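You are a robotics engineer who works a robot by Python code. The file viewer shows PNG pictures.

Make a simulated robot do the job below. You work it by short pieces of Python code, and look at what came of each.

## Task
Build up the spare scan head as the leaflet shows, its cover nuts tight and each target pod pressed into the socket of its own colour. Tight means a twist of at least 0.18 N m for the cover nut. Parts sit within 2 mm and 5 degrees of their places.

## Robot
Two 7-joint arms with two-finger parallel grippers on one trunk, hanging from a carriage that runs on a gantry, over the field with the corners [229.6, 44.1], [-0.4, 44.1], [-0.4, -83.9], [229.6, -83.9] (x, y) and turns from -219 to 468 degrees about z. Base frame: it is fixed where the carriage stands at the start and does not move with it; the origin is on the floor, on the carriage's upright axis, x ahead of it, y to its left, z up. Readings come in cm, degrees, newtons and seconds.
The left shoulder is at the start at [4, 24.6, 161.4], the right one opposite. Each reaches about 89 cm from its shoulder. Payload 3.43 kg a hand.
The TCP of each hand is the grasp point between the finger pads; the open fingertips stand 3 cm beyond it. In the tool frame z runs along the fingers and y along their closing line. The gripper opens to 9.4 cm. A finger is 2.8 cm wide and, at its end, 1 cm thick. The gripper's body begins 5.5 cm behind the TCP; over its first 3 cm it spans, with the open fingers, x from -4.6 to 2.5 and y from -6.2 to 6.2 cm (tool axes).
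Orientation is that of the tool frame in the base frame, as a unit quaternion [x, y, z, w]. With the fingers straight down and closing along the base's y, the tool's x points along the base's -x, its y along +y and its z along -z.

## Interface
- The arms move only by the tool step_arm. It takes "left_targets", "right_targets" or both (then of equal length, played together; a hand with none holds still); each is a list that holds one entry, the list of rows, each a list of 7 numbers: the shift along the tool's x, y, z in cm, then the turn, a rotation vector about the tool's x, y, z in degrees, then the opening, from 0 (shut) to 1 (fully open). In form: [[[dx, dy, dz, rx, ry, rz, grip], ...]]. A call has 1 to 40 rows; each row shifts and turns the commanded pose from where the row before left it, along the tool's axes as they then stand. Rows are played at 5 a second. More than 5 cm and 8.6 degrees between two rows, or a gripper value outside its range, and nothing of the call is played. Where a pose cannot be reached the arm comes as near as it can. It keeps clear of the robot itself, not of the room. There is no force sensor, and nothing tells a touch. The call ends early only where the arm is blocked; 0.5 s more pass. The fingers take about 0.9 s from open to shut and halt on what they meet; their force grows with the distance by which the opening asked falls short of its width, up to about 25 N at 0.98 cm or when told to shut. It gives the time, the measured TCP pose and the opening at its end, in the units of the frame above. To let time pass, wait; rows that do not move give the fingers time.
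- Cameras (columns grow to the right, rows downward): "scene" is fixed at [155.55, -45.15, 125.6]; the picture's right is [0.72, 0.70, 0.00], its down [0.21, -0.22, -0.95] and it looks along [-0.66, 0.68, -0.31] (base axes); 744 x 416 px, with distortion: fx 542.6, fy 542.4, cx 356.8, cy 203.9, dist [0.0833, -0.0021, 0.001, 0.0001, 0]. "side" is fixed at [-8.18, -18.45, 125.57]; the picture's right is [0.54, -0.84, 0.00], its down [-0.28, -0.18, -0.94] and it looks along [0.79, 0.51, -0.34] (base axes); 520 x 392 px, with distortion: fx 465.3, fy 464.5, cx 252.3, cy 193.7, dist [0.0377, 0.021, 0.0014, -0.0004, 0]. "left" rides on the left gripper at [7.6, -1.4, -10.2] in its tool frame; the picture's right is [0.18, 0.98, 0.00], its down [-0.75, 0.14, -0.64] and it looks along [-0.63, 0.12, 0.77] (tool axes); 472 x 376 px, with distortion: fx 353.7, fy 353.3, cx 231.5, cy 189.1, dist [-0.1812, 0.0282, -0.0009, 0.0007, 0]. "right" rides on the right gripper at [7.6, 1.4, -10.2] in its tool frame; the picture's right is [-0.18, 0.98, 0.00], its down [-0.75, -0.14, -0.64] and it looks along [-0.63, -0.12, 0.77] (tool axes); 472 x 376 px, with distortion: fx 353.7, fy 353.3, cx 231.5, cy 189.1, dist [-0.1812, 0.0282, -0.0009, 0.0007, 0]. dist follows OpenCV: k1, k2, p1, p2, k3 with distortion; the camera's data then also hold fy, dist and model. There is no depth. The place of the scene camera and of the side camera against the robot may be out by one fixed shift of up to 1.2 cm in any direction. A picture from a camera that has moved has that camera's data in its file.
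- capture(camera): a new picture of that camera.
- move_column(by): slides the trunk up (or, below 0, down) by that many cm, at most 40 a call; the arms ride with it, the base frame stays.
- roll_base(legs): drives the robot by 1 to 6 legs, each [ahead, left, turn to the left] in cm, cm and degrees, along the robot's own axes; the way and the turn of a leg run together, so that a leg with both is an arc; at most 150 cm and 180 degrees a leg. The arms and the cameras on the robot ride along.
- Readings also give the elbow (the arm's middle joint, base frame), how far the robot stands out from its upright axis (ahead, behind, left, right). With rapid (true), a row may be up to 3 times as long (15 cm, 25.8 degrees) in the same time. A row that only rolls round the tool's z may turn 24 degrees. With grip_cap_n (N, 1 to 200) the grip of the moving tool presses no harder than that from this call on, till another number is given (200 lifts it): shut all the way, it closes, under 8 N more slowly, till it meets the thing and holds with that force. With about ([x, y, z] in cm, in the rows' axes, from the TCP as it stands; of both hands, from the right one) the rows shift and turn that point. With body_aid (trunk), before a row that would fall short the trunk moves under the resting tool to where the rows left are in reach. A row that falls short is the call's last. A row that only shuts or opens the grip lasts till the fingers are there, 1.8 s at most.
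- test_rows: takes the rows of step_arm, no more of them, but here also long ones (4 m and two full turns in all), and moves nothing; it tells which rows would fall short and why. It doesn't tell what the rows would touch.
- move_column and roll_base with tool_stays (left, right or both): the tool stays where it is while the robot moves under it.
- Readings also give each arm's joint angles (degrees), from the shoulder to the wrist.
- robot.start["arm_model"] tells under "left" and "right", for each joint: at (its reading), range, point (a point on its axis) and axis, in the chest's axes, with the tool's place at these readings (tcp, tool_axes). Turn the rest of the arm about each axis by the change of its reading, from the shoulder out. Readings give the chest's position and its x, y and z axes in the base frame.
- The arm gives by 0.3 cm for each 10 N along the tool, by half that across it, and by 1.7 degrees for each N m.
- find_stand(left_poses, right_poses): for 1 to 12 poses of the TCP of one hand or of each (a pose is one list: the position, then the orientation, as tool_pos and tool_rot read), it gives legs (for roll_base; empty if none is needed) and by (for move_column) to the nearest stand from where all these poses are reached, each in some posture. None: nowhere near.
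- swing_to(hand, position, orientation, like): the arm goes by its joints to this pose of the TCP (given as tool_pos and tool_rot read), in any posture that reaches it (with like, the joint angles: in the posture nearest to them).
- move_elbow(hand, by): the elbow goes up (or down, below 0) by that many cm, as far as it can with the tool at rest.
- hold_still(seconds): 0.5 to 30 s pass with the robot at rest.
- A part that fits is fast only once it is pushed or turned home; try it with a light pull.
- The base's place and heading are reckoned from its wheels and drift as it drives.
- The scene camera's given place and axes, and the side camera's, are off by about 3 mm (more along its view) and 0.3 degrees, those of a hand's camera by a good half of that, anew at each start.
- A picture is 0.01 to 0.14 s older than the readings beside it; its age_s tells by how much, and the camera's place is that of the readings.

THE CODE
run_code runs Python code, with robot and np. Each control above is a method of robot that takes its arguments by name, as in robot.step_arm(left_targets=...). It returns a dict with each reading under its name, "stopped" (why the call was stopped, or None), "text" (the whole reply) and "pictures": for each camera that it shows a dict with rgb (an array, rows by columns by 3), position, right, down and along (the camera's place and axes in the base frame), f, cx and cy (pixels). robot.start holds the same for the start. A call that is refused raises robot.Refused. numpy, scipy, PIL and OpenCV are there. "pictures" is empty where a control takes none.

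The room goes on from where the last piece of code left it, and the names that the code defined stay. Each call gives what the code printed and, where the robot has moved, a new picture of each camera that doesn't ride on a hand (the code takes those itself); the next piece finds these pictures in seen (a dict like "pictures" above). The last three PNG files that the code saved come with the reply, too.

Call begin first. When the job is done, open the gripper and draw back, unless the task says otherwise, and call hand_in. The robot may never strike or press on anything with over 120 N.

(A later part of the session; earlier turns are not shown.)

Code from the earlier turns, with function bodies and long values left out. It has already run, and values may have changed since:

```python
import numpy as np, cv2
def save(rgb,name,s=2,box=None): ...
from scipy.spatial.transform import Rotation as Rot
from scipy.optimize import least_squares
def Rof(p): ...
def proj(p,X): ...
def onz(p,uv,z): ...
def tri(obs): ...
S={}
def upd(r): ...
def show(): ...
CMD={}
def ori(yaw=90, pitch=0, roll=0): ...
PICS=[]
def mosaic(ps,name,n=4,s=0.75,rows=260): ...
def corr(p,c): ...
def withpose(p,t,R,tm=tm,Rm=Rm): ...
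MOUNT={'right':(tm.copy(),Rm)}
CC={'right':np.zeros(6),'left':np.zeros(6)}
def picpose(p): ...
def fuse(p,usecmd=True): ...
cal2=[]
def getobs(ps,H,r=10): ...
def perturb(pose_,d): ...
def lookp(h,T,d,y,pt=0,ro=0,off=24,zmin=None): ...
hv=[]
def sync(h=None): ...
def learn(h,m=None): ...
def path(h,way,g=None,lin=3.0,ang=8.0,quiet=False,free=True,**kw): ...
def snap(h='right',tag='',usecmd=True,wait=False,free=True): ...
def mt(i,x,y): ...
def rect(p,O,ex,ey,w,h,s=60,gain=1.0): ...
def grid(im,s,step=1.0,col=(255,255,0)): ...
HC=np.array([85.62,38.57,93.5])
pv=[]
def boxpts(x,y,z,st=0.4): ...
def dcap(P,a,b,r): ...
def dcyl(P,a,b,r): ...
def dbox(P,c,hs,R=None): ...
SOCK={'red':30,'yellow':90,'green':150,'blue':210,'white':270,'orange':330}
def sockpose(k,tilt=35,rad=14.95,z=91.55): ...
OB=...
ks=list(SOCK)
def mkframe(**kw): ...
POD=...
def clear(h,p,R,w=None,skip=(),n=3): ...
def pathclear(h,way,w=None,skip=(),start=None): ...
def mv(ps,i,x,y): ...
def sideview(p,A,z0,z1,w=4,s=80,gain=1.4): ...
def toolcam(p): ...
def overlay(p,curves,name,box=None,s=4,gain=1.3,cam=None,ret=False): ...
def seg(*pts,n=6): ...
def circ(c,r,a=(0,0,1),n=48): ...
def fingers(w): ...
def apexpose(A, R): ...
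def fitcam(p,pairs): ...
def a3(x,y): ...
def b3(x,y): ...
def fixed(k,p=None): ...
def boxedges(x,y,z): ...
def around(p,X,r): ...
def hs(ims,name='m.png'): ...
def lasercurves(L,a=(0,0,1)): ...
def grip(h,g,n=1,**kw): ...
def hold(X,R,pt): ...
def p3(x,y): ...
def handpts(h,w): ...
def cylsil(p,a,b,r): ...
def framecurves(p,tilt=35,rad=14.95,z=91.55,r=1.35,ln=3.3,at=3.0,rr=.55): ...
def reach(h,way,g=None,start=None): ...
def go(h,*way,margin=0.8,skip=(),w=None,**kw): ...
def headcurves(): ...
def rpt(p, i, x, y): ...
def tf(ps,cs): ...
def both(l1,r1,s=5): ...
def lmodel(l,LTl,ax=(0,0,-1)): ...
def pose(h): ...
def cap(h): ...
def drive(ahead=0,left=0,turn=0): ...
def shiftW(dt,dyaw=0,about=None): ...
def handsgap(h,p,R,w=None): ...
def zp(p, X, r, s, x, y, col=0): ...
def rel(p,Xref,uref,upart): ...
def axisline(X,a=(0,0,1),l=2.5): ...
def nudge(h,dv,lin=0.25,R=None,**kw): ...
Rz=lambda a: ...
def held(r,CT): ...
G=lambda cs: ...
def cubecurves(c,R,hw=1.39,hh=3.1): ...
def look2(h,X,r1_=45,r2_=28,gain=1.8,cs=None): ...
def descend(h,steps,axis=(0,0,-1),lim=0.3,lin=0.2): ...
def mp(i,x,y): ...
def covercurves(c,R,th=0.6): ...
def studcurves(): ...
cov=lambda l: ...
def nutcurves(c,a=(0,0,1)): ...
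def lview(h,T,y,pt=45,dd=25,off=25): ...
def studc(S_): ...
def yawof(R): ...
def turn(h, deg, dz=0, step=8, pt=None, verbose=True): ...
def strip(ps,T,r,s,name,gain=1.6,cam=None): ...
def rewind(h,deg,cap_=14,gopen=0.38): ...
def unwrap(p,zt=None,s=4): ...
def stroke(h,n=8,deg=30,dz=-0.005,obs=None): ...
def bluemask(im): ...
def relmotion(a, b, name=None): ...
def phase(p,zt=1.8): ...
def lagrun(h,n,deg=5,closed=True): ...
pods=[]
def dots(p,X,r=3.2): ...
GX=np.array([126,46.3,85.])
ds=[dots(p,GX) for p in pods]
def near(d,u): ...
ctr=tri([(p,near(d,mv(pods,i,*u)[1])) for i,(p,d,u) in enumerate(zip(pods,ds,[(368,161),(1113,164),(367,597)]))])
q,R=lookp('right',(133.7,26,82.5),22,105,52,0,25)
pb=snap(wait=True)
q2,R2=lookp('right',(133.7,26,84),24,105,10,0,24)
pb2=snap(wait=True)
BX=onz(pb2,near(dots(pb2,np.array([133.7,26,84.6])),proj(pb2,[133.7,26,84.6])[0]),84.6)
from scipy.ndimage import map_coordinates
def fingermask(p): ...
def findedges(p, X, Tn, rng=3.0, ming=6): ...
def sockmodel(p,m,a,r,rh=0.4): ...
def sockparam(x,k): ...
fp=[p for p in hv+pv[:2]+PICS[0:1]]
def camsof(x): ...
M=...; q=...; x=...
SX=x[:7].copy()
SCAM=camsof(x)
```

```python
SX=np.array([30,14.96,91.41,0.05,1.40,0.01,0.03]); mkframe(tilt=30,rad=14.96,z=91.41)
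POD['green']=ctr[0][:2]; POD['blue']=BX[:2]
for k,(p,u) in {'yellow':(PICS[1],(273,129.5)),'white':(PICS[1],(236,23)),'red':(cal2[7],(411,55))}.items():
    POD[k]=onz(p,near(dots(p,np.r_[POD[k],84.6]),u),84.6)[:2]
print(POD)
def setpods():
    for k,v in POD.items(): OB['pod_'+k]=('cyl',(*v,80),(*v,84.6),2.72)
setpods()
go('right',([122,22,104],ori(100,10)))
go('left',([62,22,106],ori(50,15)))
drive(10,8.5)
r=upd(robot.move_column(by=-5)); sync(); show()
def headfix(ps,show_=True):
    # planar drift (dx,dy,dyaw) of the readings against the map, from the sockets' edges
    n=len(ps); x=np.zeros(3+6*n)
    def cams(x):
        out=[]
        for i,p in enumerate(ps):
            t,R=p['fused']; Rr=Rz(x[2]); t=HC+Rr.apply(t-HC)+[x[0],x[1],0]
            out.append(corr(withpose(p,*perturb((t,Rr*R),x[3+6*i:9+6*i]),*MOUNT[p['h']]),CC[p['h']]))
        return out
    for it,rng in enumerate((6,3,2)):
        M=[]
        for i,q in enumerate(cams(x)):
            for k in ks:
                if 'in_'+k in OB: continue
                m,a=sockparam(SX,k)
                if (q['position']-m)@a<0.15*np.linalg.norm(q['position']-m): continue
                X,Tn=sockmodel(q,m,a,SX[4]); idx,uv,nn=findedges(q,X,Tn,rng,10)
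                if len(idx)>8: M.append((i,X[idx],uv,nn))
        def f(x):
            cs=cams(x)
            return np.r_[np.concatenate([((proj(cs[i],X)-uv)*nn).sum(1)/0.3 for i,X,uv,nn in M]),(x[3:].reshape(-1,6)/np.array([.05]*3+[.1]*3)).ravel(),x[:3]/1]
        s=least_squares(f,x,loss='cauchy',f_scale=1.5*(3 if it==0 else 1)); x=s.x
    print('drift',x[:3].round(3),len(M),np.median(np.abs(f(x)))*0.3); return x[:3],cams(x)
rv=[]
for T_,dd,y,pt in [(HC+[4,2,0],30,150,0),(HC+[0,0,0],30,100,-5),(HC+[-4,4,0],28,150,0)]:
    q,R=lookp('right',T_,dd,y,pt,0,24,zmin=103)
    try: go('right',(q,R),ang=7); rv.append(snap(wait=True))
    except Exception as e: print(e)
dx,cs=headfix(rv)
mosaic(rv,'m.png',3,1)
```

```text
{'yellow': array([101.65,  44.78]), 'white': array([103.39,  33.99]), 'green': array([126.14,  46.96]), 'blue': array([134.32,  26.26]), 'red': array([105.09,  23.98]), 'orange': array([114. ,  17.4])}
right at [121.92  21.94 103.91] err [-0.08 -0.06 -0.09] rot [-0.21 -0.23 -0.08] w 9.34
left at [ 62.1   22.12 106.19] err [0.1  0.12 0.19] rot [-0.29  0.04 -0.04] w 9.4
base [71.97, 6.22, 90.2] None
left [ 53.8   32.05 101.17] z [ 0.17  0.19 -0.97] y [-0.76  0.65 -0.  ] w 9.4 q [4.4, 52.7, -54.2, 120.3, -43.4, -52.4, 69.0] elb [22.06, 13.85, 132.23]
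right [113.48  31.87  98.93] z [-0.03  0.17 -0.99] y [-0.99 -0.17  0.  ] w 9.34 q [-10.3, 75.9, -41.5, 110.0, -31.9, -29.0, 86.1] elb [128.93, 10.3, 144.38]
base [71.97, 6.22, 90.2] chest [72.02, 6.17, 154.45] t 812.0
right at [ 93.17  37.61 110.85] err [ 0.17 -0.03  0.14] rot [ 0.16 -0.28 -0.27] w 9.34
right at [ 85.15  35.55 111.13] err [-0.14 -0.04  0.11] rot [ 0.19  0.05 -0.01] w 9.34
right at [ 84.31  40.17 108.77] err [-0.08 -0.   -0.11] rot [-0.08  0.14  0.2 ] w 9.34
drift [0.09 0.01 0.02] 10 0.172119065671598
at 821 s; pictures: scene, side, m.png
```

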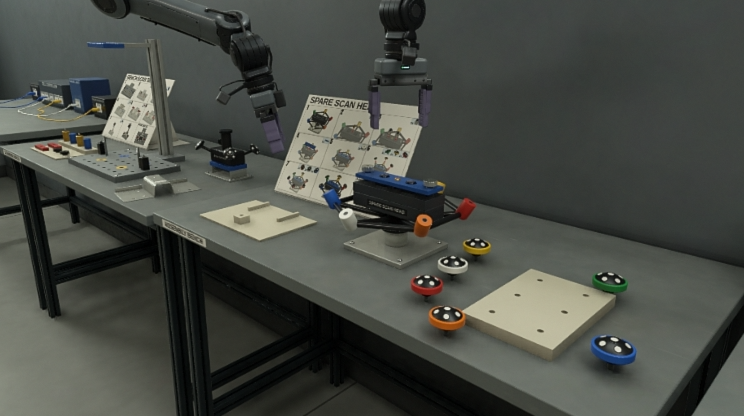

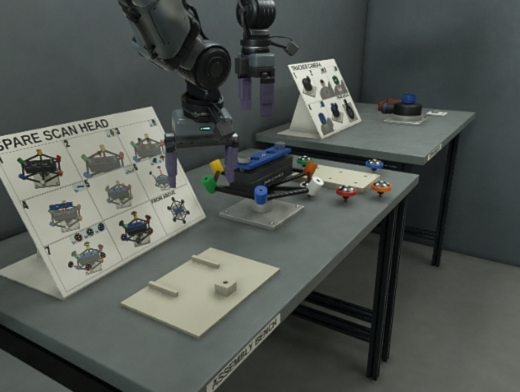

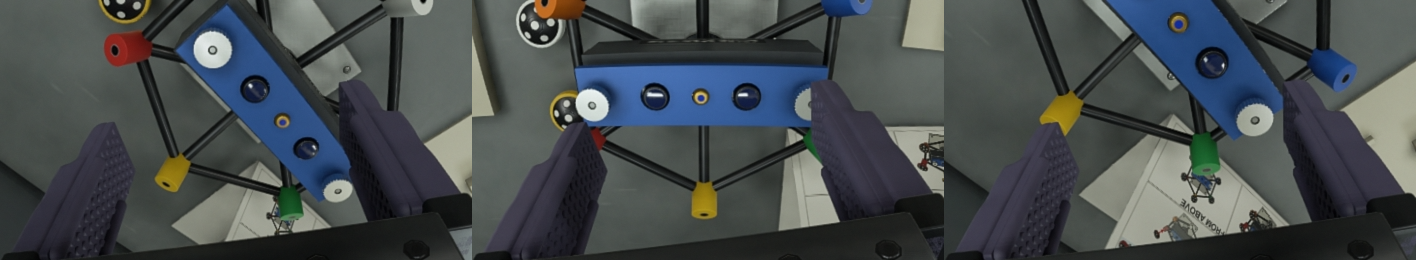

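```python
shiftW([dx[0],dx[1],0],dx[2])
TILT=28; PC=np.array([0,0,1.8]); AT=ori(0,TILT).inv().apply([0,0,1]); TIP=PC-3.0*AT
def podgrasp(k,yaw,tilt=TILT):
    R=ori(yaw,tilt); return hold(np.r_[POD[k],83.0],R,PC),R
def sockR(k,phi):
    m,a=sockparam(SX,k); t=np.cross([0,0,1],a); Rs=Rot.from_rotvec(t/np.linalg.norm(t)*np.arccos(a[2]))
    return Rs*ori(SOCK[k]+phi,TILT)
def sockins(k,phi,d):
    m,a=sockparam(SX,k); R=sockR(k,phi); return hold(m+d*a,R,TIP),R
for k in ks:
    print(k,[(y,)+clear('right',*podgrasp(k,y),6.8,('pod_'+k,'table'),1)[0][::2] for y in (60,90,120,150,180,210)])
for k in ks:
    print(k,[(ph,)+clear('right',*sockins(k,ph,-1.4),6.8,('s_'+k,),1)[0][::2] for ph in (-120,-60,0,60,120,180)])
pg,Rg=podgrasp('green',100); zt=Rg.apply([0,0,1])
print(reach('right',[([110,38,104],ori(110,15)),(pg-8*zt,Rg),(pg,Rg),(pg+[0,0,8],Rg),([105,40,106],ori(120,15)),([82,44,106],ori(150,5)),sockins('green',0,5),sockins('green',0,-1.4)]))
```

```text
red [(60, 3.19, 'pod_orange'), (90, 2.66, 'pod_orange'), (120, 3.31, 'rack'), (150, 3.07, 'pod_white'), (180, 2.26, 'pod_white'), (210, 1.79, 'pod_white')]
yellow [(60, -1.28, 'body'), (90, -0.9, 's_orange'), (120, 0.08, 'ring_orange'), (150, 2.06, 's_red'), (180, 2.13, 's_red'), (210, 1.66, 's_red')]
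green [(60, 0.72, 'rack'), (90, 1.04, 'rack'), (120, -0.62, 'rack'), (150, -0.62, 'rack'), (180, -0.62, 'rack'), (210, -0.05, 'rack')]
blue [(60, 1.72, 'rack'), (90, 1.87, 'rack'), (120, 1.88, 'rack'), (150, 2.79, 'rack'), (180, 4.71, 'rack'), (210, 2.79, 'rack')]
white [(60, -0.61, 's_orange'), (90, -1.08, 's_orange'), (120, 0.01, 's_orange'), (150, 1.89, 'pod_red'), (180, 2.18, 'pod_red'), (210, 2.44, 'pod_red')]
orange [(60, 2.41, 'rack'), (90, 3.28, 'rack'), (120, 1.42, 'rack'), (150, 0.69, 'rack'), (180, 0.6, 'rack'), (210, 0.94, 'rack')]
red [(-120, 3.28, 'ring_red'), (-60, 1.61, 'body'), (0, 3.2, 'ring_orange'), (60, 3.63, 'ring_red'), (120, 1.88, 'body'), (180, 3.53, 'ring_orange')]
yellow [(-120, -0.09, 'leaflet'), (-60, 0.83, 'leaflet'), (0, 3.21, 'ring_red'), (60, 3.63, 'ring_yellow'), (120, 3.28, 'ring_red'), (180, 3.55, 'ring_red')]
green [(-120, 1.86, 'body'), (-60, 3.64, 'ring_yellow'), (0, 3.16, 'leaflet'), (60, 0.77, 'leaflet'), (120, -0.5, 'leaflet'), (180, -0.49, 'leaflet')]
blue [(-120, 3.27, 'ring_blue'), (-60, 1.55, 'body'), (0, 3.17, 'ring_blue'), (60, 3.64, 'ring_blue'), (120, 1.83, 'body'), (180, 3.5, 'ring_blue')]
white [(-120, 3.27, 'ring_white'), (-60, 3.65, 'ring_blue'), (0, 3.17, 'ring_blue'), (60, 3.64, 'ring_white'), (120, 3.27, 'ring_blue'), (180, 3.49, 'ring_blue')]
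orange [(-120, 1.84, 'body'), (-60, 3.64, 'ring_white'), (0, 3.18, 'ring_white'), (60, 1.55, 'body'), (120, 3.27, 'ring_white'), (180, 3.5, 'ring_white')]
(True, 'every row is in reach')
at 821 s; pictures: scene, side
```

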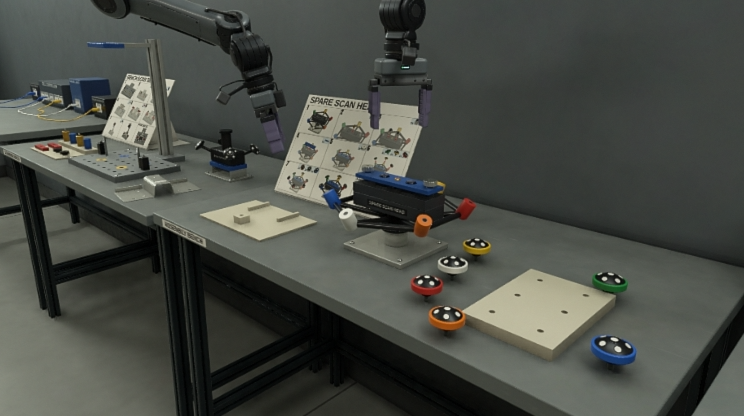

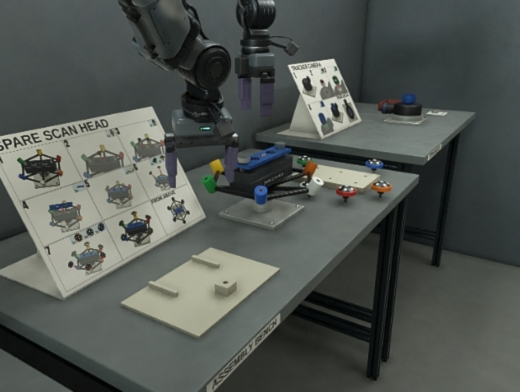

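```python
DR,DZ,DT=1.637,4.15,4.6
def podframe(a):
    a=np.array(a,float)/np.linalg.norm(a); e=np.cross([0,1,0],a); e/=np.linalg.norm(e); return e,np.cross(a,e),a
def poddots(tip,a,spin,dr=None,dz=None):
    e,f,a=podframe(a); th=np.radians(spin+72*np.arange(5)); dr=DR if dr is None else dr; dz=DZ if dz is None else dz
    return np.vstack([tip+DT*a,tip+dz*a+dr*(np.cos(th)[:,None]*e+np.sin(th)[:,None]*f)])
def podcurves(tip,a):
    a=np.array(a,float); return [circ(tip+a*z,r,a) for z,r in[(0.02,.27),(0.3,.37),(1.4,.87),(2.42,2.7),(3.55,2.7),(4.6,.47)]]
def fitpod(cam,tip0,a0,fixaxis=False,fixz=False,verbose=True):
    tip0=np.array(tip0,float); a0=np.array(a0,float); D=dots(cam,tip0+4.1*a0,2.9); e,f,_=podframe(a0); best=None
    def mk(x):
        a=a0+np.radians(x[3])*e+np.radians(x[4])*f; return tip0+x[:3],a/np.linalg.norm(a),x[5]
    for sp in range(0,72,12):
        x=np.r_[0,0,0,0,0,sp]
        for it in range(3):
            uv=proj(cam,poddots(*mk(x))); dm=np.linalg.norm(uv[:,None]-D[None],axis=2); j=dm.argmin(1)
            ok=(dm.min(1)<(16 if it==0 else 3))&(dm.argmin(0)[j]==np.arange(6))
            if ok.sum()<3: break
            def r(x): return np.r_[(proj(cam,poddots(*mk(x)))[ok]-D[j[ok]]).ravel()/0.12,x[:2]/1.0,x[2]/(0.05 if fixz else 1.0),x[3:5]/(0.05 if fixaxis else 5)]
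            s=least_squares(r,x,loss='soft_l1',f_scale=2); x=s.x
        else:
            sc=s.cost+12*(6-ok.sum())
            if best is None or sc<best[0]: best=(sc,x,ok.sum(),np.abs(r(x)[:-5]).max()*0.12)
    tip,a,sp=mk(best[1])
    if verbose: print('pod tip',tip,'axis',a.round(3),'tilt',best[1][3:5],'n',best[2],'maxres %.2f'%best[3])
    return tip,a,sp
def podapproach(k,yaw,via):
    pg,Rg=podgrasp(k,yaw); zt=Rg.apply([0,0,1])
    go('right',*via,(pg-9*zt,Rg),g=0.78,ang=7); out=[]
    for back in(9,4.5):
        if back!=9: go('right',(pg-back*zt,Rg),lin=1.5,margin=0.3,skip=())
        p=snap(wait=True); out.append(p)
        tip,a,sp=fitpod(p,np.r_[POD[k],80],[0,0,1],True,True); POD[k]=tip[:2]; setpods(); pg,Rg=podgrasp(k,yaw)
    go('right',(pg,Rg),lin=0.9,margin=0.3,skip=('pod_'+k,)); p=snap(wait=True); out.append(p)
    tc=toolcam(p); t,a,sp=fitpod(tc,TIP,AT); print('rim centre in tool',t+3*a)
    hs([overlay(q,podcurves(np.r_[POD[k],80],[0,0,1]),None,around(q,np.r_[POD[k],83],85),2.7,ret=True) for q in out[:2]]+[overlay(p,podcurves(t,a),None,around(tc,PC,95),2.7,cam=tc,ret=True)])
    return out,t+3*a
out,cen=podapproach('green',85,[([110,38,104],ori(110,15))])
```

```text
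right at [125.72  41.95  92.42] err [ 0.02  0.04 -0.12] rot [-0.05  0.45  0.2 ] w 7.35
pod tip [126.15  46.96  80.1 ] axis [-0. -0.  1.] tilt [-0. -0.] n 4 maxres 0.10
right at [125.89  43.96  88.58] err [-0.   -0.05  0.02] rot [0.1  0.13 0.12] w 7.35
pod tip [126.2   46.97  80.04] axis [-0. -0.  1.] tilt [-0. -0.] n 4 maxres 0.05
right at [126.13  46.11  84.6 ] err [ 0.   -0.01  0.01] rot [ 0.25 -0.03  0.09] w 7.35
pod tip [ 1.36 -0.06  4.52] axis [-0.46  0.   -0.89] tilt [-0.61  0.22] n 4 maxres 0.09
rim centre in tool [-0.02 -0.05  1.86]
at 829 s; pictures: scene, side, m.png
```

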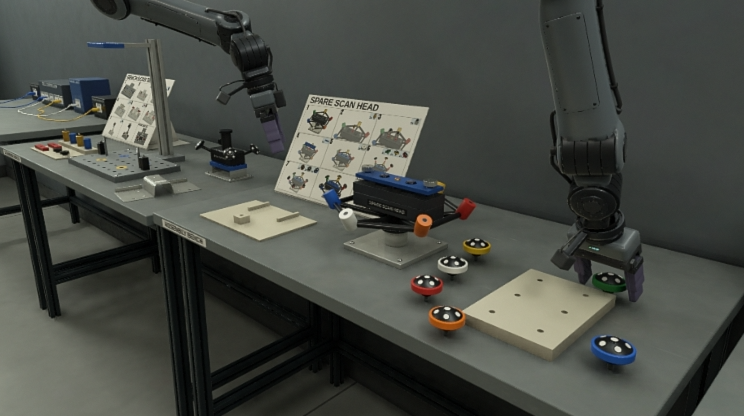

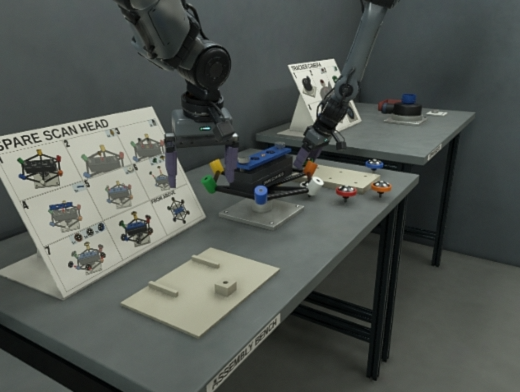

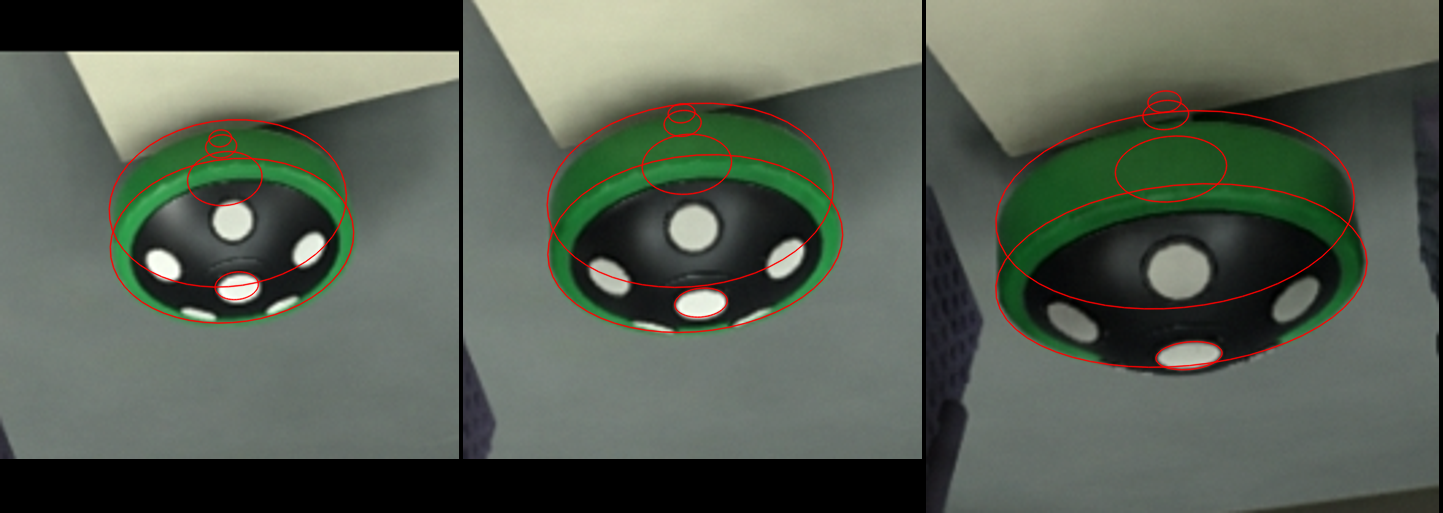

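```python
def podclose(k,cen):
    if abs(cen[1])>0.08: nudge('right',CMD['right'][1].apply([0,cen[1],0]))
    grip('right',0.635,1); grip('right',0.0,2,grip_cap_n=5); grip('right',0.0,1,grip_cap_n=18)
    a=snap(free=False); t0=fitpod(toolcam(a),TIP,AT)
    OB.pop('pod_'+k); POD.pop(k)
    nudge('right',[0,0,1.0],lin=0.5); upd(robot.hold_still(seconds=2)); b=snap(); t1=fitpod(toolcam(b),TIP,AT)
    tc=toolcam(b); overlay(b,podcurves(*t1[:2]),'m.png',around(tc,PC,95),4,cam=tc)
    return t1
tipT,axT,_=podclose('green',cen)
```

```text
right width 5.95 [-0.05  0.   -0.02]
right width 5.25 [-0.05  0.   -0.02]
right width 5.2 [-0.05  0.   -0.02]
pod tip [ 0.27 -0.48  5.62] axis [-0.38  0.07 -0.92] tilt [-5.62  3.76] n 3 maxres 0.01
right at [126.15  46.23  85.52] err [ 0.01  0.11 -0.09] rot [-0.23 -0.44  0.11] w 5.2
pod tip [ 2.27 -0.43  3.87] axis [-0.65  0.09 -0.76] tilt [12.53  5.09] n 3 maxres 0.03
at 834 s; pictures: scene, side, m.png
```

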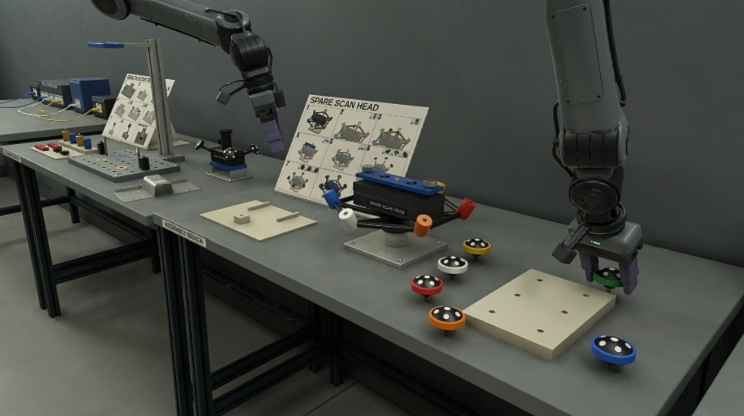

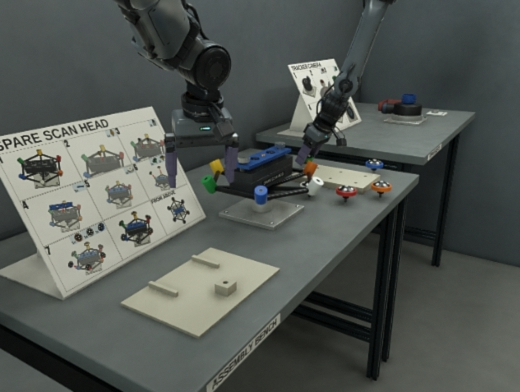

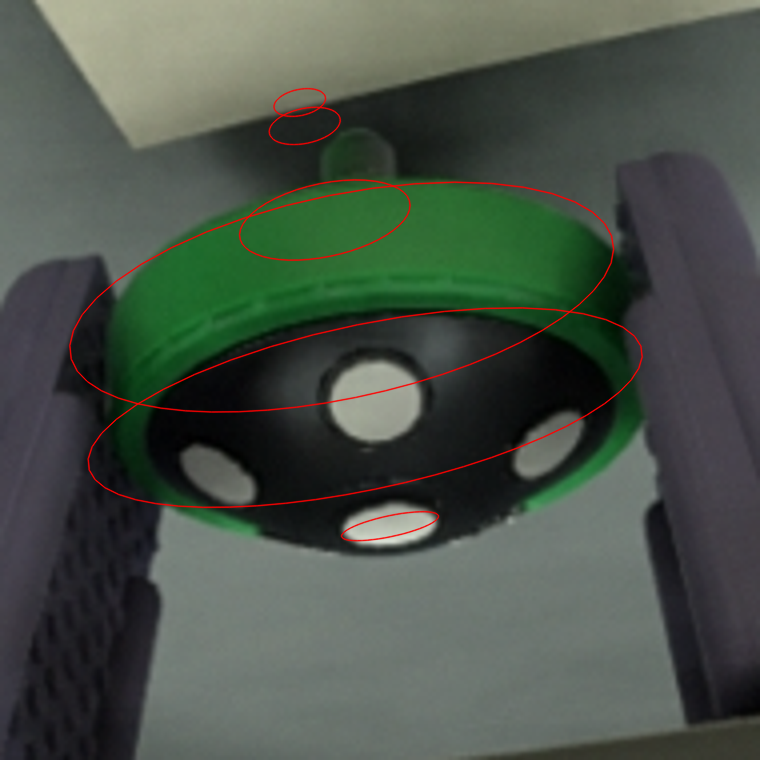

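```python
def dots(p,X,r=3.2):
    u=proj(p,X)[0]; sc=p['f']/np.linalg.norm(X-p['position']); rp=r*sc
    g=p['rgb'].astype(float).min(2); yy,xx=np.mgrid[:g.shape[0],:g.shape[1]]
    roi=np.hypot(xx-u[0],yy-u[1])<rp; out=[]; K=lambda n:cv2.getStructuringElement(cv2.MORPH_ELLIPSE,(n,n))
    for fr in(0.7,0.55,0.42,0.3):
        th=fr*np.percentile(g[roi],98.5)
        n,lab,st,cen=cv2.connectedComponentsWithStats(((g>th)&roi).astype(np.uint8))
        for i in range(1,n):
            if not(0.12*(0.47*sc)**2*np.pi<st[i,4]<(0.56*sc)**2*np.pi): continue
            if any(np.linalg.norm(cen[i]-o)<0.5*sc for o in out): continue
            mk=(lab==i).astype(np.uint8); c=max(cv2.findContours(mk,cv2.RETR_EXTERNAL,cv2.CHAIN_APPROX_NONE)[0],key=len)
            if len(c)<6: continue
            (_,_),(w1,w2),_=cv2.fitEllipse(c)
            if not(0.75<(max(w1,w2)+1)/(0.94*sc)<1.25) or st[i,4]<0.8*np.pi*(w1+1)*(w2+1)/4: continue
            ring=cv2.dilate(mk,K(7))>cv2.dilate(mk,K(3)); lo=np.median(g[ring]); hi=np.percentile(g[mk>0],60)
            if lo>0.5*hi: continue
            w=np.clip((g-lo)/(hi-lo)-0.3,0,0.4)*(cv2.dilate(mk,K(5))>0)
            out.append(np.array([(w*xx).sum()/w.sum(),(w*yy).sum()/w.sum()]))
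    return np.array(out)
for q in PICS[-3:]: tipT,axT,_=fitpod(toolcam(q),TIP,AT); print(tipT+3*axT)
b=PICS[-1]; tc=toolcam(b); overlay(b,podcurves(tipT,axT),'m.png',around(tc,PC,95),4,cam=tc)
```

```text
pod tip [ 1.33 -0.05  4.54] axis [-0.46 -0.   -0.89] tilt [-0.82 -0.04] n 4 maxres 0.21
[-0.04 -0.05  1.88]
pod tip [ 1.33 -0.01  4.56] axis [-0.46 -0.01 -0.89] tilt [-0.86 -0.4 ] n 4 maxres 0.06
[-0.04 -0.03  1.89]
pod tip [ 1.32 -0.02  4.57] axis [-0.46 -0.01 -0.89] tilt [-0.9  -0.35] n 4 maxres 0.08
[-0.04 -0.04  1.9 ]
at 834 s; pictures: m.png
```

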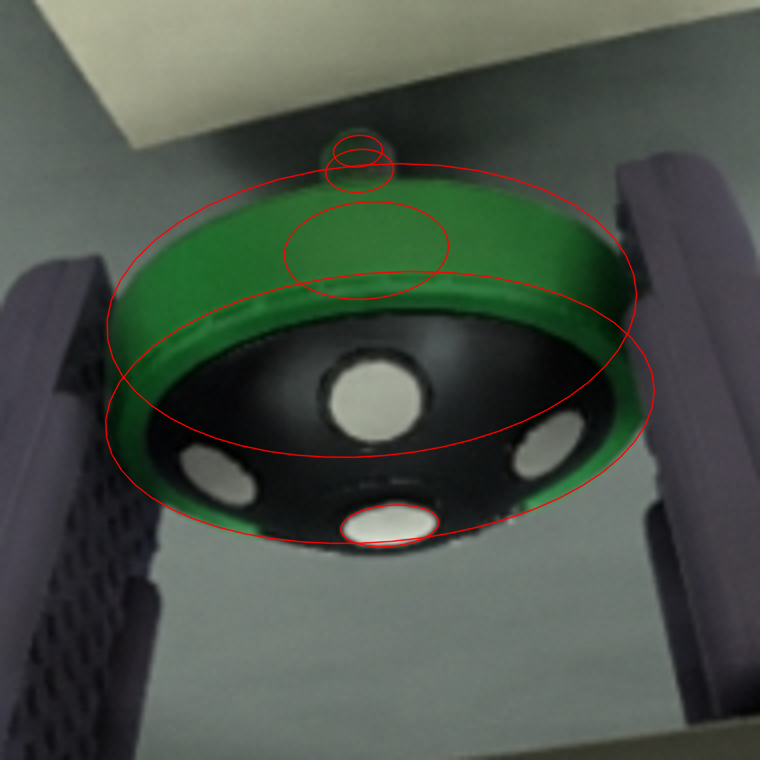

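```python
tipT,axT,_=fitpod(toolcam(b),TIP,AT,fixaxis=True)
def sockins(k,phi,d,tp=None):
    m,a=sockparam(SX,k); R=sockR(k,phi); return hold(m+d*a,R,tipT if tp is None else tp),R
def sockfit(p,k,rng=(4,2)):
    # socket mouth as seen from this picture, in the tool frame of that hand
    m,a=sockparam(SX,k); x=np.zeros(3)
    tc=toolcam(p); hidden=None
    if p['h']=='right':
        hidden=np.zeros(p['rgb'].shape[:2],np.uint8)
        cv2.fillConvexPoly(hidden,cv2.convexHull(np.round(proj(tc,np.vstack(podcurves(tipT,axT)[2:]))).astype(np.int32)),1)
        cv2.fillConvexPoly(hidden,cv2.convexHull(np.round(proj(tc,np.vstack(podcurves(tipT,axT)[:3]))).astype(np.int32)),1)
        p['fm']=fingermask(p)|(cv2.dilate(hidden,np.ones((7,7),np.uint8))>0)
    for r_ in rng:
        X,Tn=sockmodel(p,m+x,a,SX[4]); idx,uv,nn=findedges(p,X,Tn,r_,8); X0=X[idx]-x
        f=lambda y: np.r_[((proj(p,X0+y)-uv)*nn).sum(1)/0.3,y/0.08]
        s=least_squares(f,x,loss='cauchy',f_scale=2); x=s.x
    return m+x,len(idx)
def align(k,p):
    mm,n=sockfit(p,k); m,a=sockparam(SX,k); t,R=p['fused']; tip=t+R.apply(tipT); d_=tip-mm; ax=d_@a; lat=d_-ax*a
    print('socket shift',mm-m,'n',n,'tip above %.2f'%ax,'lateral',lat,'in tool',R.inv().apply(lat),'angle %.1f'%np.degrees(np.arccos(R.apply(axT)@a)))
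    return lat,ax,mm
def sockcurves(m,a): return [circ(m,1.4,a),circ(m,.42,a),seg(m,m+2.5*a)]
def showalign(k,p,mm,o=None,r=45):
    m,a=sockparam(SX,k); t,R=p['fused']; pc=tf(p['fused'],podcurves(tipT,axT)[:3])
    ims=[overlay(p,pc+G(sockcurves(mm,a)),None,around(p,m+0.3*a,r),330/r,gain=1.5,ret=True)]
    if o is not None: ims.append(overlay(o,pc+G(sockcurves(mm,a)),None,around(o,m+0.3*a,32),330/32,gain=1.6,ret=True))
    hs(ims)
k='green'; m,a=sockparam(SX,k)
qo,Ro=lookp('left',m+0.5*a,25,50,38,0,26); print(qo,clear('left',qo,Ro))
go('right',(CMD['right'][0]+[0,0,7],None),lin=1.5,margin=0.3)
go('right',([108,40,105],ori(110,18)),([84,44,106],ori(150,5)),sockins(k,0,6),lin=2,ang=6); snap(wait=True)
go('right',sockins(k,0,2.5),lin=1.2); p=snap(wait=True); lat,ax,mm=align(k,p)
print(handsgap('left',qo,Ro)); go('left',(qo,Ro),ang=7)
go('right',sockins(k,0,0.7),lin=0.7); p=snap(wait=True); o=snap('left',wait=True); lat,ax,mm=align(k,p); showalign(k,p,mm,o)
```

```text
pod tip [ 1.4  -0.04  4.53] axis [-0.47 -0.   -0.88] tilt [-0.02 -0.03] n 4 maxres 0.32
[66.46 38.1  99.56] [(3.8, 'fing', 'nutL'), (4.27, 'fing', 'cover'), (4.8, 'fing', 'studL')]
right at [126.09  46.19  92.43] err [-0.06  0.07 -0.17] rot [-0.26 -0.32  0.1 ] w 5.2
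right at [ 68.64  48.3  101.03] err [-0.06 -0.   -0.06] rot [-0.22 -0.07 -0.26] w 5.2
right at [70.08 47.41 98.07] err [-0.14 -0.03  0.01] rot [-0.22 -0.07 -0.15] w 5.2
socket shift [-0.06  0.1  -0.17] n 41 tip above 2.64 lateral [ 0.05 -0.18  0.08] in tool [ 0.14  0.13 -0.07] angle 0.2
2.2674077394163232
left at [66.49 38.24 99.62] err [0.03 0.15 0.06] rot [ 0.19  0.1  -0.09] w 9.4
right at [70.94 46.92 96.29] err [-0.06 -0.07 -0.21] rot [-0.22 -0.07 -0.15] w 5.2
socket shift [-0.11  0.07 -0.32] n 37 tip above 0.87 lateral [ 0.15 -0.15  0.12] in tool [ 0.21  0.05 -0.11] angle 0.2
at 849 s; pictures: scene, side, m.png
```

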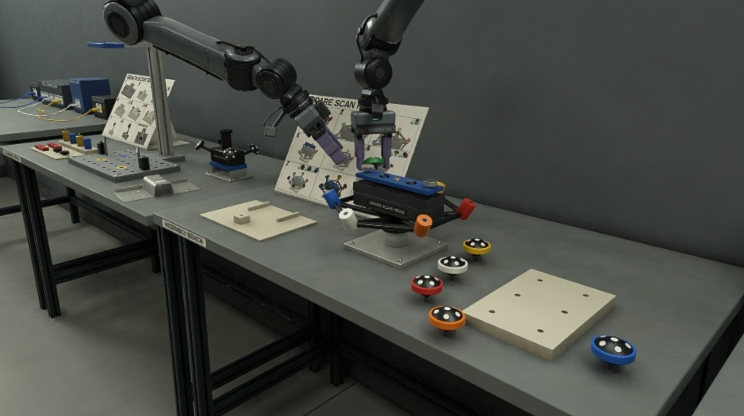

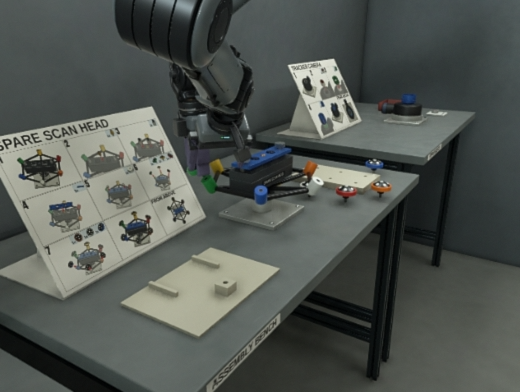

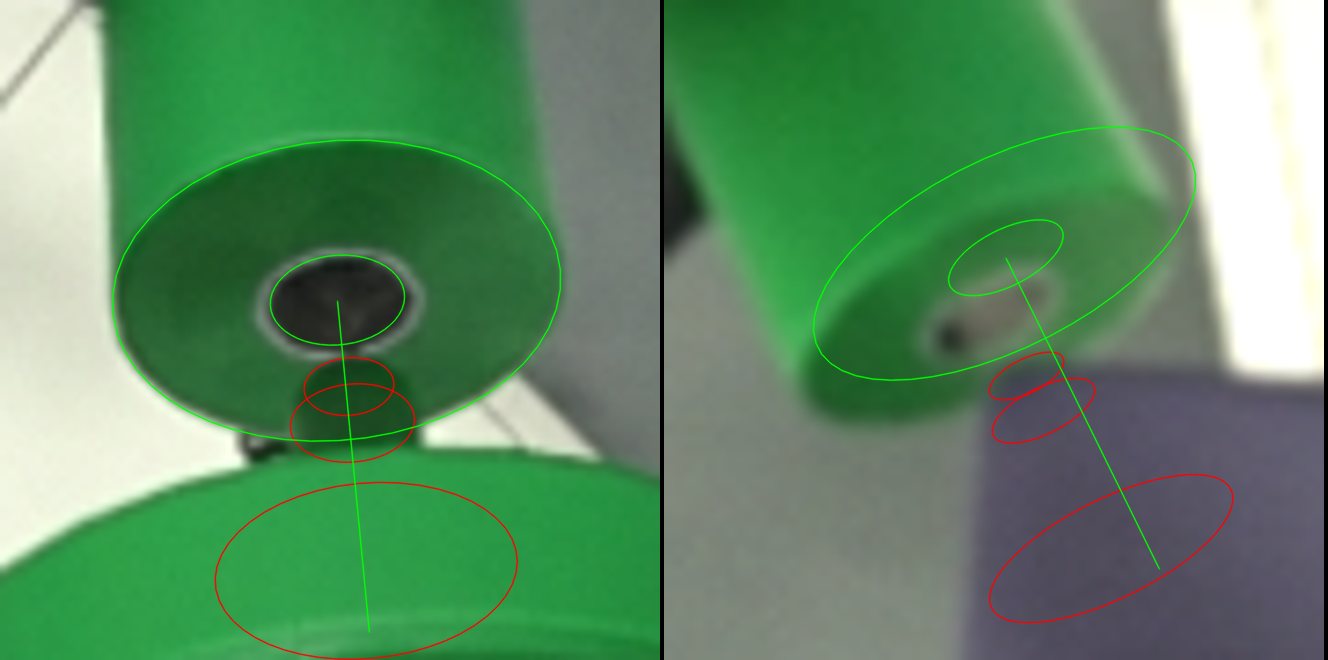

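```python
def ringfit(p,m,a,rng=(4,2.5)):
    # centre of the socket's metal ring, shifted only across the line of sight
    v=m-p['position']; v/=np.linalg.norm(v); e1=np.cross(v,a); e1/=np.linalg.norm(e1); e2=np.cross(v,e1)
    x=np.array([0,0,0.5]); th=np.linspace(0,2*np.pi,40,endpoint=False); e,f,_=podframe(a)
    Dv=np.cos(th)[:,None]*e+np.sin(th)[:,None]*f
    mk=lambda x: m+x[0]*e1+x[1]*e2+x[2]*Dv
    # first guess from the body's outline
    y=np.zeros(2)
    for r_ in rng:
        X,Tn=sockmodel(p,m+y[0]*e1+y[1]*e2,a,SX[4]); idx,uv,nn=findedges(p,X,Tn,r_,8); X0=X[idx]-y[0]*e1-y[1]*e2
        s=least_squares(lambda y: np.r_[((proj(p,X0+y[0]*e1+y[1]*e2)-uv)*nn).sum(1)/0.3,y/0.3],y,loss='cauchy',f_scale=2); y=s.x
    return m+y[0]*e1+y[1]*e2,len(idx)
def sockfit(p,k):
    m,a=sockparam(SX,k); tc=toolcam(p); p['fm']=fingermask(p)
    if p['h']=='right':
        hidden=np.zeros(p['rgb'].shape[:2],np.uint8)
        for part in (podcurves(tipT,axT)[2:],podcurves(tipT,axT)[:3]): cv2.fillConvexPoly(hidden,cv2.convexHull(np.round(proj(tc,np.vstack(part))).astype(np.int32)),1)
        p['fm']=p['fm']|(cv2.dilate(hidden,np.ones((7,7),np.uint8))>0)
    return ringfit(p,m,a)
def outerfingers(w): return [seg((1.4,s*(w/2+.95),0.8),(1.4,s*(w/2+.95),3),(-1.4,s*(w/2+.95),3),(-1.4,s*(w/2+.95),0.8)) for s in(1,-1)]+[seg((1.4,s*w/2,0.8),(1.4,s*w/2,3),(-1.4,s*w/2,3),(-1.4,s*w/2,0.8)) for s in(1,-1)]
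def showalign(k,p,mm,o=None,r=45):
    m,a=sockparam(SX,k); t,R=p['fused']; pc=tf(p['fused'],podcurves(tipT,axT)[:3])
    ims=[overlay(p,pc+G(sockcurves(mm,a)),None,around(p,m+0.3*a,r),330/r,gain=1.5,ret=True)]
    if o is not None:
        mo,_=sockfit(o,k); sh=mo-mm
        ims.append(overlay(o,[c+sh for c in pc+tf(p['fused'],podcurves(tipT,axT)[3:5]+outerfingers(p['w']))]+G(sockcurves(mo,a)),None,around(o,m+1.5*a,48),330/48,gain=1.6,ret=True))
    hs(ims)
lat,ax,mm=align(k,p); showalign(k,p,mm,o)
```

```text
socket shift [-0.05 -0.01  0.01] n 37 tip above 0.62 lateral [-0.01 -0.01 -0.  ] in tool [-0.    0.01  0.  ] angle 0.2
at 849 s; pictures: m.png
```

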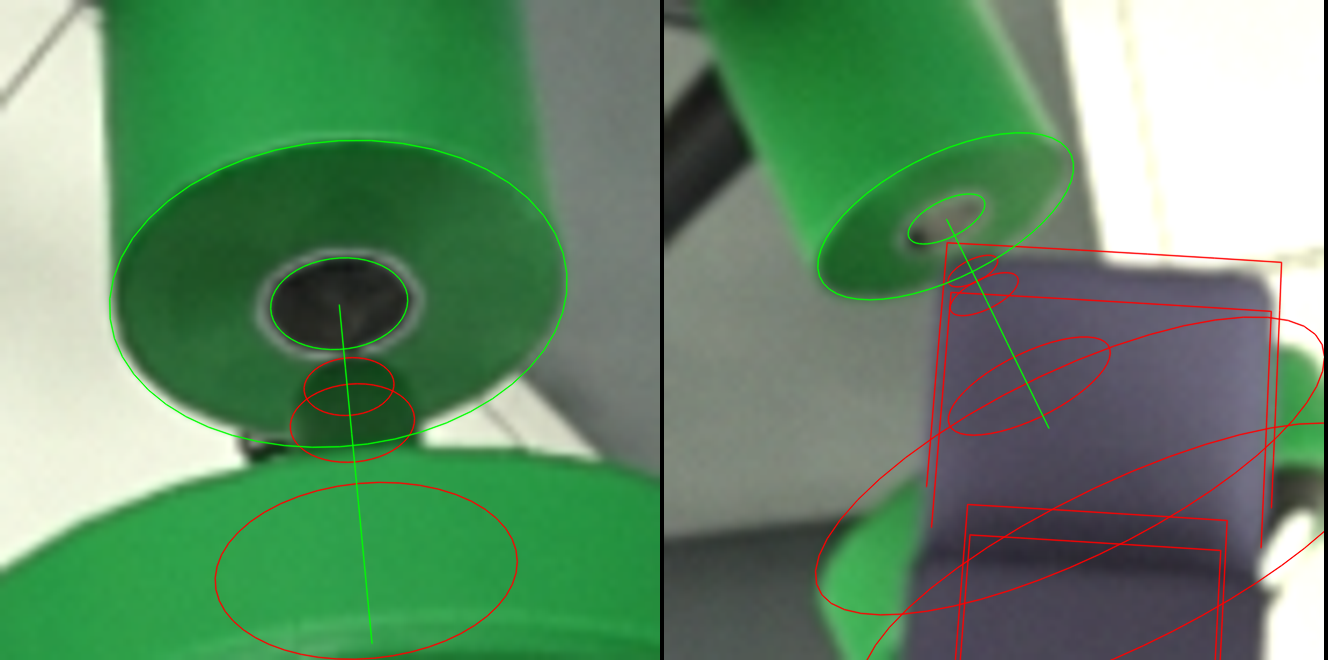

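```python
def feed(k,steps,lim=0.3):
    m,a=sockparam(SX,k); ps=[]
    for s_ in steps:
        nudge('right',-a*s_,lin=0.15,quiet=True); p=snap(free=False); ps.append(p)
        t,R=p['fused']; tp,ax_,_=fitpod(toolcam(p),tipT,axT,verbose=False); e=t-CMD['right'][0]; lag=e@a
        depth=-(t+R.apply(tipT)-m)@a
        print('depth %.2f lag %.2f'%(depth,lag),'lat',e-lag*a,'slip',(tp+3*ax_)-(tipT+3*axT),'tilt %.1f'%np.degrees(np.arccos(min(1,ax_@axT))),'w',S['right_gripper_width'])
        if lag>lim: break
    return ps
nudge('right',CMD['right'][1].apply([0,-0.03,0]),quiet=True)
ps=feed(k,[0.55,0.3,0.3,0.3,0.25])
o=snap('left',free=False)
hs([overlay(q,[],None,around(p,m+0.5*a,50),3,gain=1.5,ret=True) for q in ps[::2]]+[overlay(o,[],None,around(o,m+1.5*a,48),3.1,gain=1.5,ret=True)])
```

```text
depth -0.13 lag -0.00 lat [ 0.05  0.09 -0.  ] slip [-0.03  0.03  0.01] tilt 1.3 w 5.2
depth 0.16 lag 0.01 lat [0.09 0.08 0.02] slip [-0.04  0.02  0.02] tilt 1.4 w 5.2
depth 0.31 lag 0.16 lat [-0.01  0.01 -0.01] slip [-0.17 -0.01  0.16] tilt 2.3 w 5.2
depth 0.63 lag 0.13 lat [-0.03  0.09 -0.04] slip [-0.17 -0.01  0.15] tilt 2.4 w 5.2
depth 0.74 lag 0.28 lat [-0.03  0.1  -0.04] slip [-0.06  0.02  0.04] tilt 1.4 w 5.2
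at 853 s; pictures: scene, side, m.png
```

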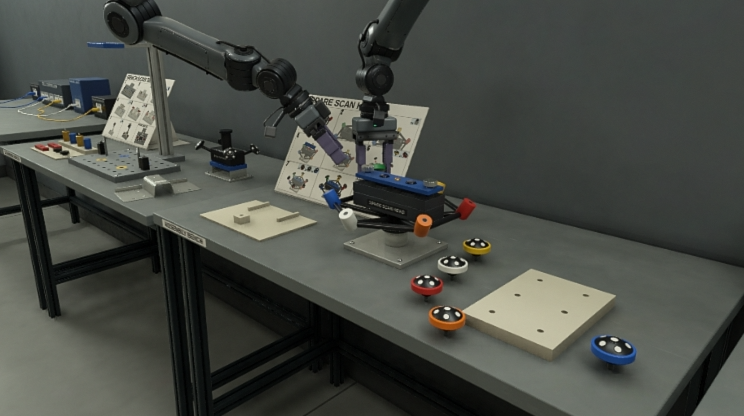

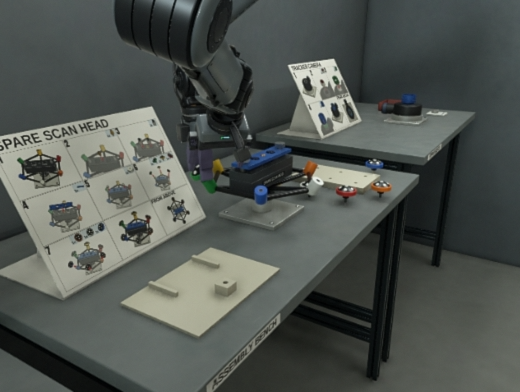

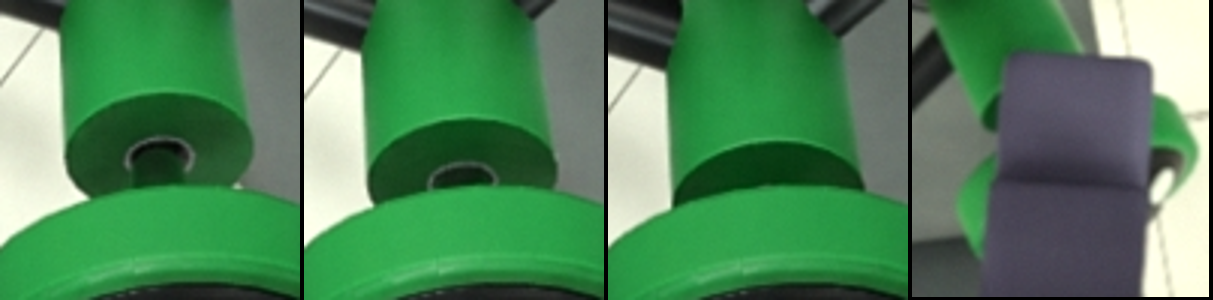

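```python
grip('right',0.0,1,grip_cap_n=200)
ps=feed(k,[0.2,0.2,0.2,0.2,0.2],lim=0.6)
o=snap('left',free=False)
hs([overlay(q,[],None,around(p,m+0.5*a,50),3,gain=1.5,ret=True) for q in ps[-3:]]+[overlay(o,[],None,around(o,m+1.5*a,48),3.1,gain=1.5,ret=True)])
```

```text
right width 5.2 [-0.16  0.17  0.18]
depth 0.77 lag 0.44 lat [-0.03  0.06 -0.03] slip [-0.04  0.02  0.02] tilt 1.1 w 5.2
depth 0.77 lag 0.65 lat [-0.02  0.04 -0.02] slip [-0.06  0.02  0.04] tilt 1.4 w 5.2
at 855 s; pictures: scene, side, m.png
```

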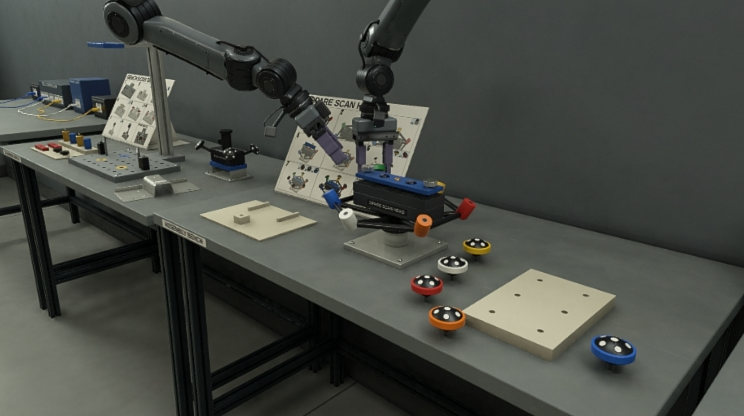

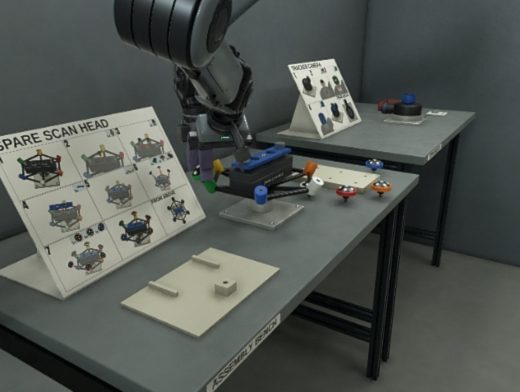

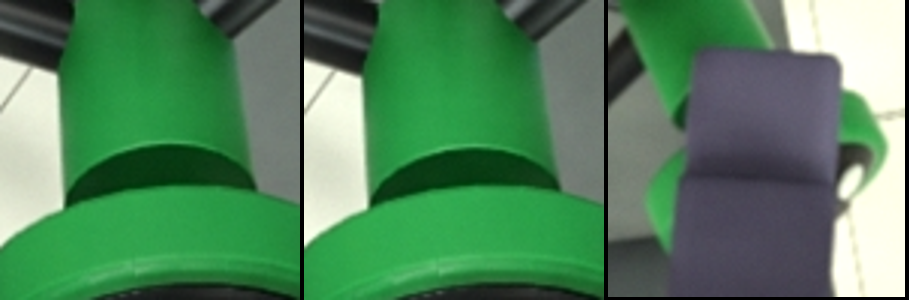

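```python
def compl(R,F):  # command offset for a force F (N, base axes) at the tool
    f=R.inv().apply(F); return R.apply(f*np.array([0.015,0.015,0.03]))
p0=CMD['right'][0]+0.66*a; R_=CMD['right'][1]
def pushto(k,p0,Fs):
    m,a=sockparam(SX,k); ps=[]
    for F in Fs:
        path('right',[(p0+compl(CMD['right'][1],-a*F),CMD['right'][1])],lin=0.1,free=False,quiet=True); p=snap(free=False); ps.append(p)
        t,R=p['fused']; tp,ax_,_=fitpod(toolcam(p),tipT,axT,verbose=False)
        depth=-(t+R.apply(tipT)-m)@a
        print('F',F,'depth %.2f'%depth,'err',t-CMD['right'][0],'slip',(tp+4.2*ax_)-(tipT+4.2*axT),'w',S['right_gripper_width'])
        if depth>1.2: break
    return ps
ps=pushto(k,p0,[22,26,30,34])
o=snap('left',free=False)
hs([overlay(q,[],None,around(p,m+0.5*a,50),3,gain=1.5,ret=True) for q in ps[-3:]]+[overlay(o,[],None,around(o,m+1.5*a,48),3.1,gain=1.5,ret=True)])
```

```text
F 22 depth 1.09 err [-0.06  0.1   0.24] slip [-0.06  0.    0.07] w 5.2
F 26 depth 1.18 err [0.04 0.12 0.3 ] slip [-0.05  0.    0.05] w 5.2
F 30 depth 1.33 err [-0.07  0.06  0.22] slip [-0.04  0.01  0.03] w 5.2
at 856 s; pictures: scene, side, m.png
```

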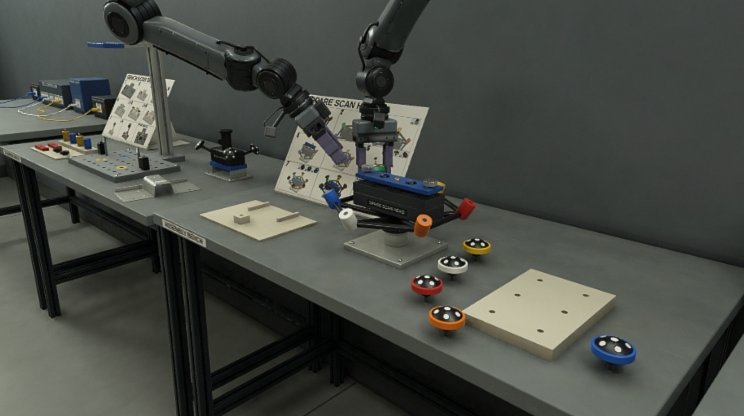

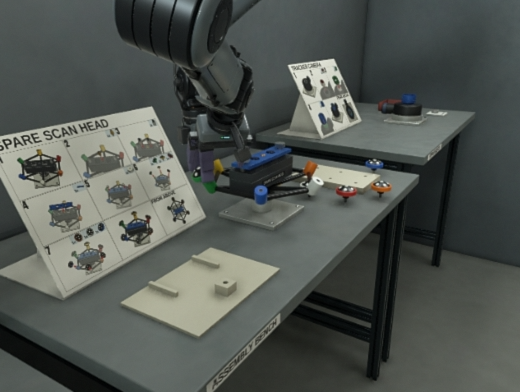

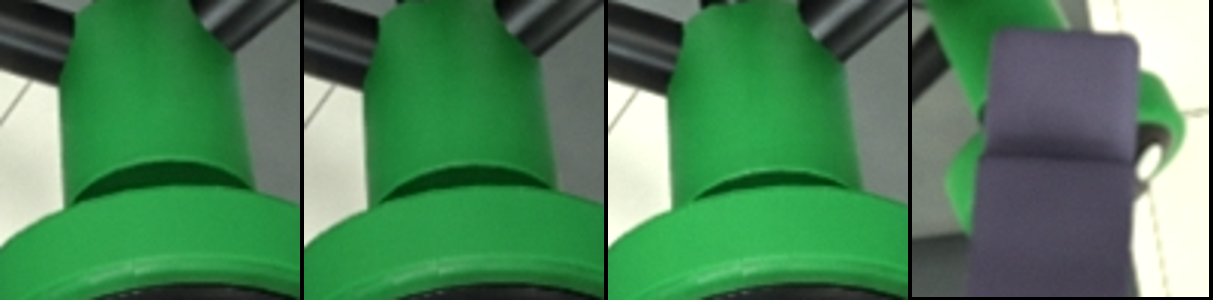

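```python
show()
print(p0, tipT, axT)
print(OB.keys())
```

```text
left [66.54 38.1  99.5 ] z [ 0.4   0.47 -0.79] y [-0.76  0.64  0.  ] w 9.4 q [5.2, 38.9, -67.0, 109.2, 3.6, -42.4, 33.4] elb [28.41, 13.83, 126.59]
right [71.82 46.59 94.66] z [ 0.03 -0.02 -1.  ] y [-0.5  -0.86  0.  ] w 5.2 q [62.3, -1.3, -115.3, 61.2, -58.1, -12.7, 95.4] elb [92.91, 39.42, 137.65]
base [71.97, 6.22, 90.2] chest [72.07, 6.07, 154.5] t 856.3
[71.63 46.64 95.23] [ 1.4  -0.04  4.53] [-0.47 -0.   -0.88]
dict_keys(['table', 'body', 'plate', 'post', 'studL', 'studR', 'collL', 'collR', 'rack', 'leaflet', 's_red', 'ring_red', 'spoke_red', 's_yellow', 'ring_yellow', 'spoke_yellow', 's_green', 'ring_green', 'spoke_green', 's_blue', 'ring_blue', 'spoke_blue', 's_white', 'ring_white', 'spoke_white', 's_orange', 'ring_orange', 'spoke_orange', 'pod_yellow', 'pod_white', 'pod_blue', 'pod_red', 'pod_orange', 'laser', 'camR', 'lensR', 'camL', 'lensL', 'tray', 'cover', 'nutR', 'nutL'])
at 856 s; pictures: none, as the robot has not moved
```

```python
def pushto2(k,p0,Fs,stopF=20):
    m,a=sockparam(SX,k); ps=[]
    for F in Fs:
        path('right',[(p0+compl(CMD['right'][1],-a*F),CMD['right'][1])],lin=0.1,free=False,quiet=True); p=snap(free=False); ps.append(p)
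        t,R=p['fused']; tp,ax_,_=fitpod(toolcam(p),tipT,axT,verbose=False)
        depth=-(t+R.apply(tipT)-m)@a
        e=t-CMD['right'][0]; f=R.apply(R.inv().apply(e)/np.array([0.015,0.015,0.03]))
        print('F',F,'depth %.2f'%depth,'err',e,'force ax %.1f'%(f@a),'side',f-(f@a)*a,'slip',(tp+4.2*ax_)-(tipT+4.2*axT),'w',S['right_gripper_width'])
        if f@a>stopF: break
    return ps
print(CMD['right'][0], p0+compl(CMD['right'][1],-sockparam(SX,k)[1]*30))
ps=pushto2(k,p0,[34,38,42,46])
```

```text
[71.83 46.52 94.44] [71.83 46.52 94.44]
F 34 depth 1.35 err [-0.09  0.07  0.3 ] force ax 12.2 side [-0.62  1.32 -0.69] slip [-0.05  0.    0.04] w 5.2
F 38 depth 1.35 err [-0.13  0.09  0.41] force ax 16.3 side [-0.86  1.28 -0.8 ] slip [-0.11 -0.01  0.11] w 5.2
F 42 depth 1.35 err [-0.15  0.1   0.51] force ax 20.2 side [-0.85  0.99 -0.71] slip [-0.16 -0.03  0.15] w 5.2
at 858 s; pictures: scene, side
```

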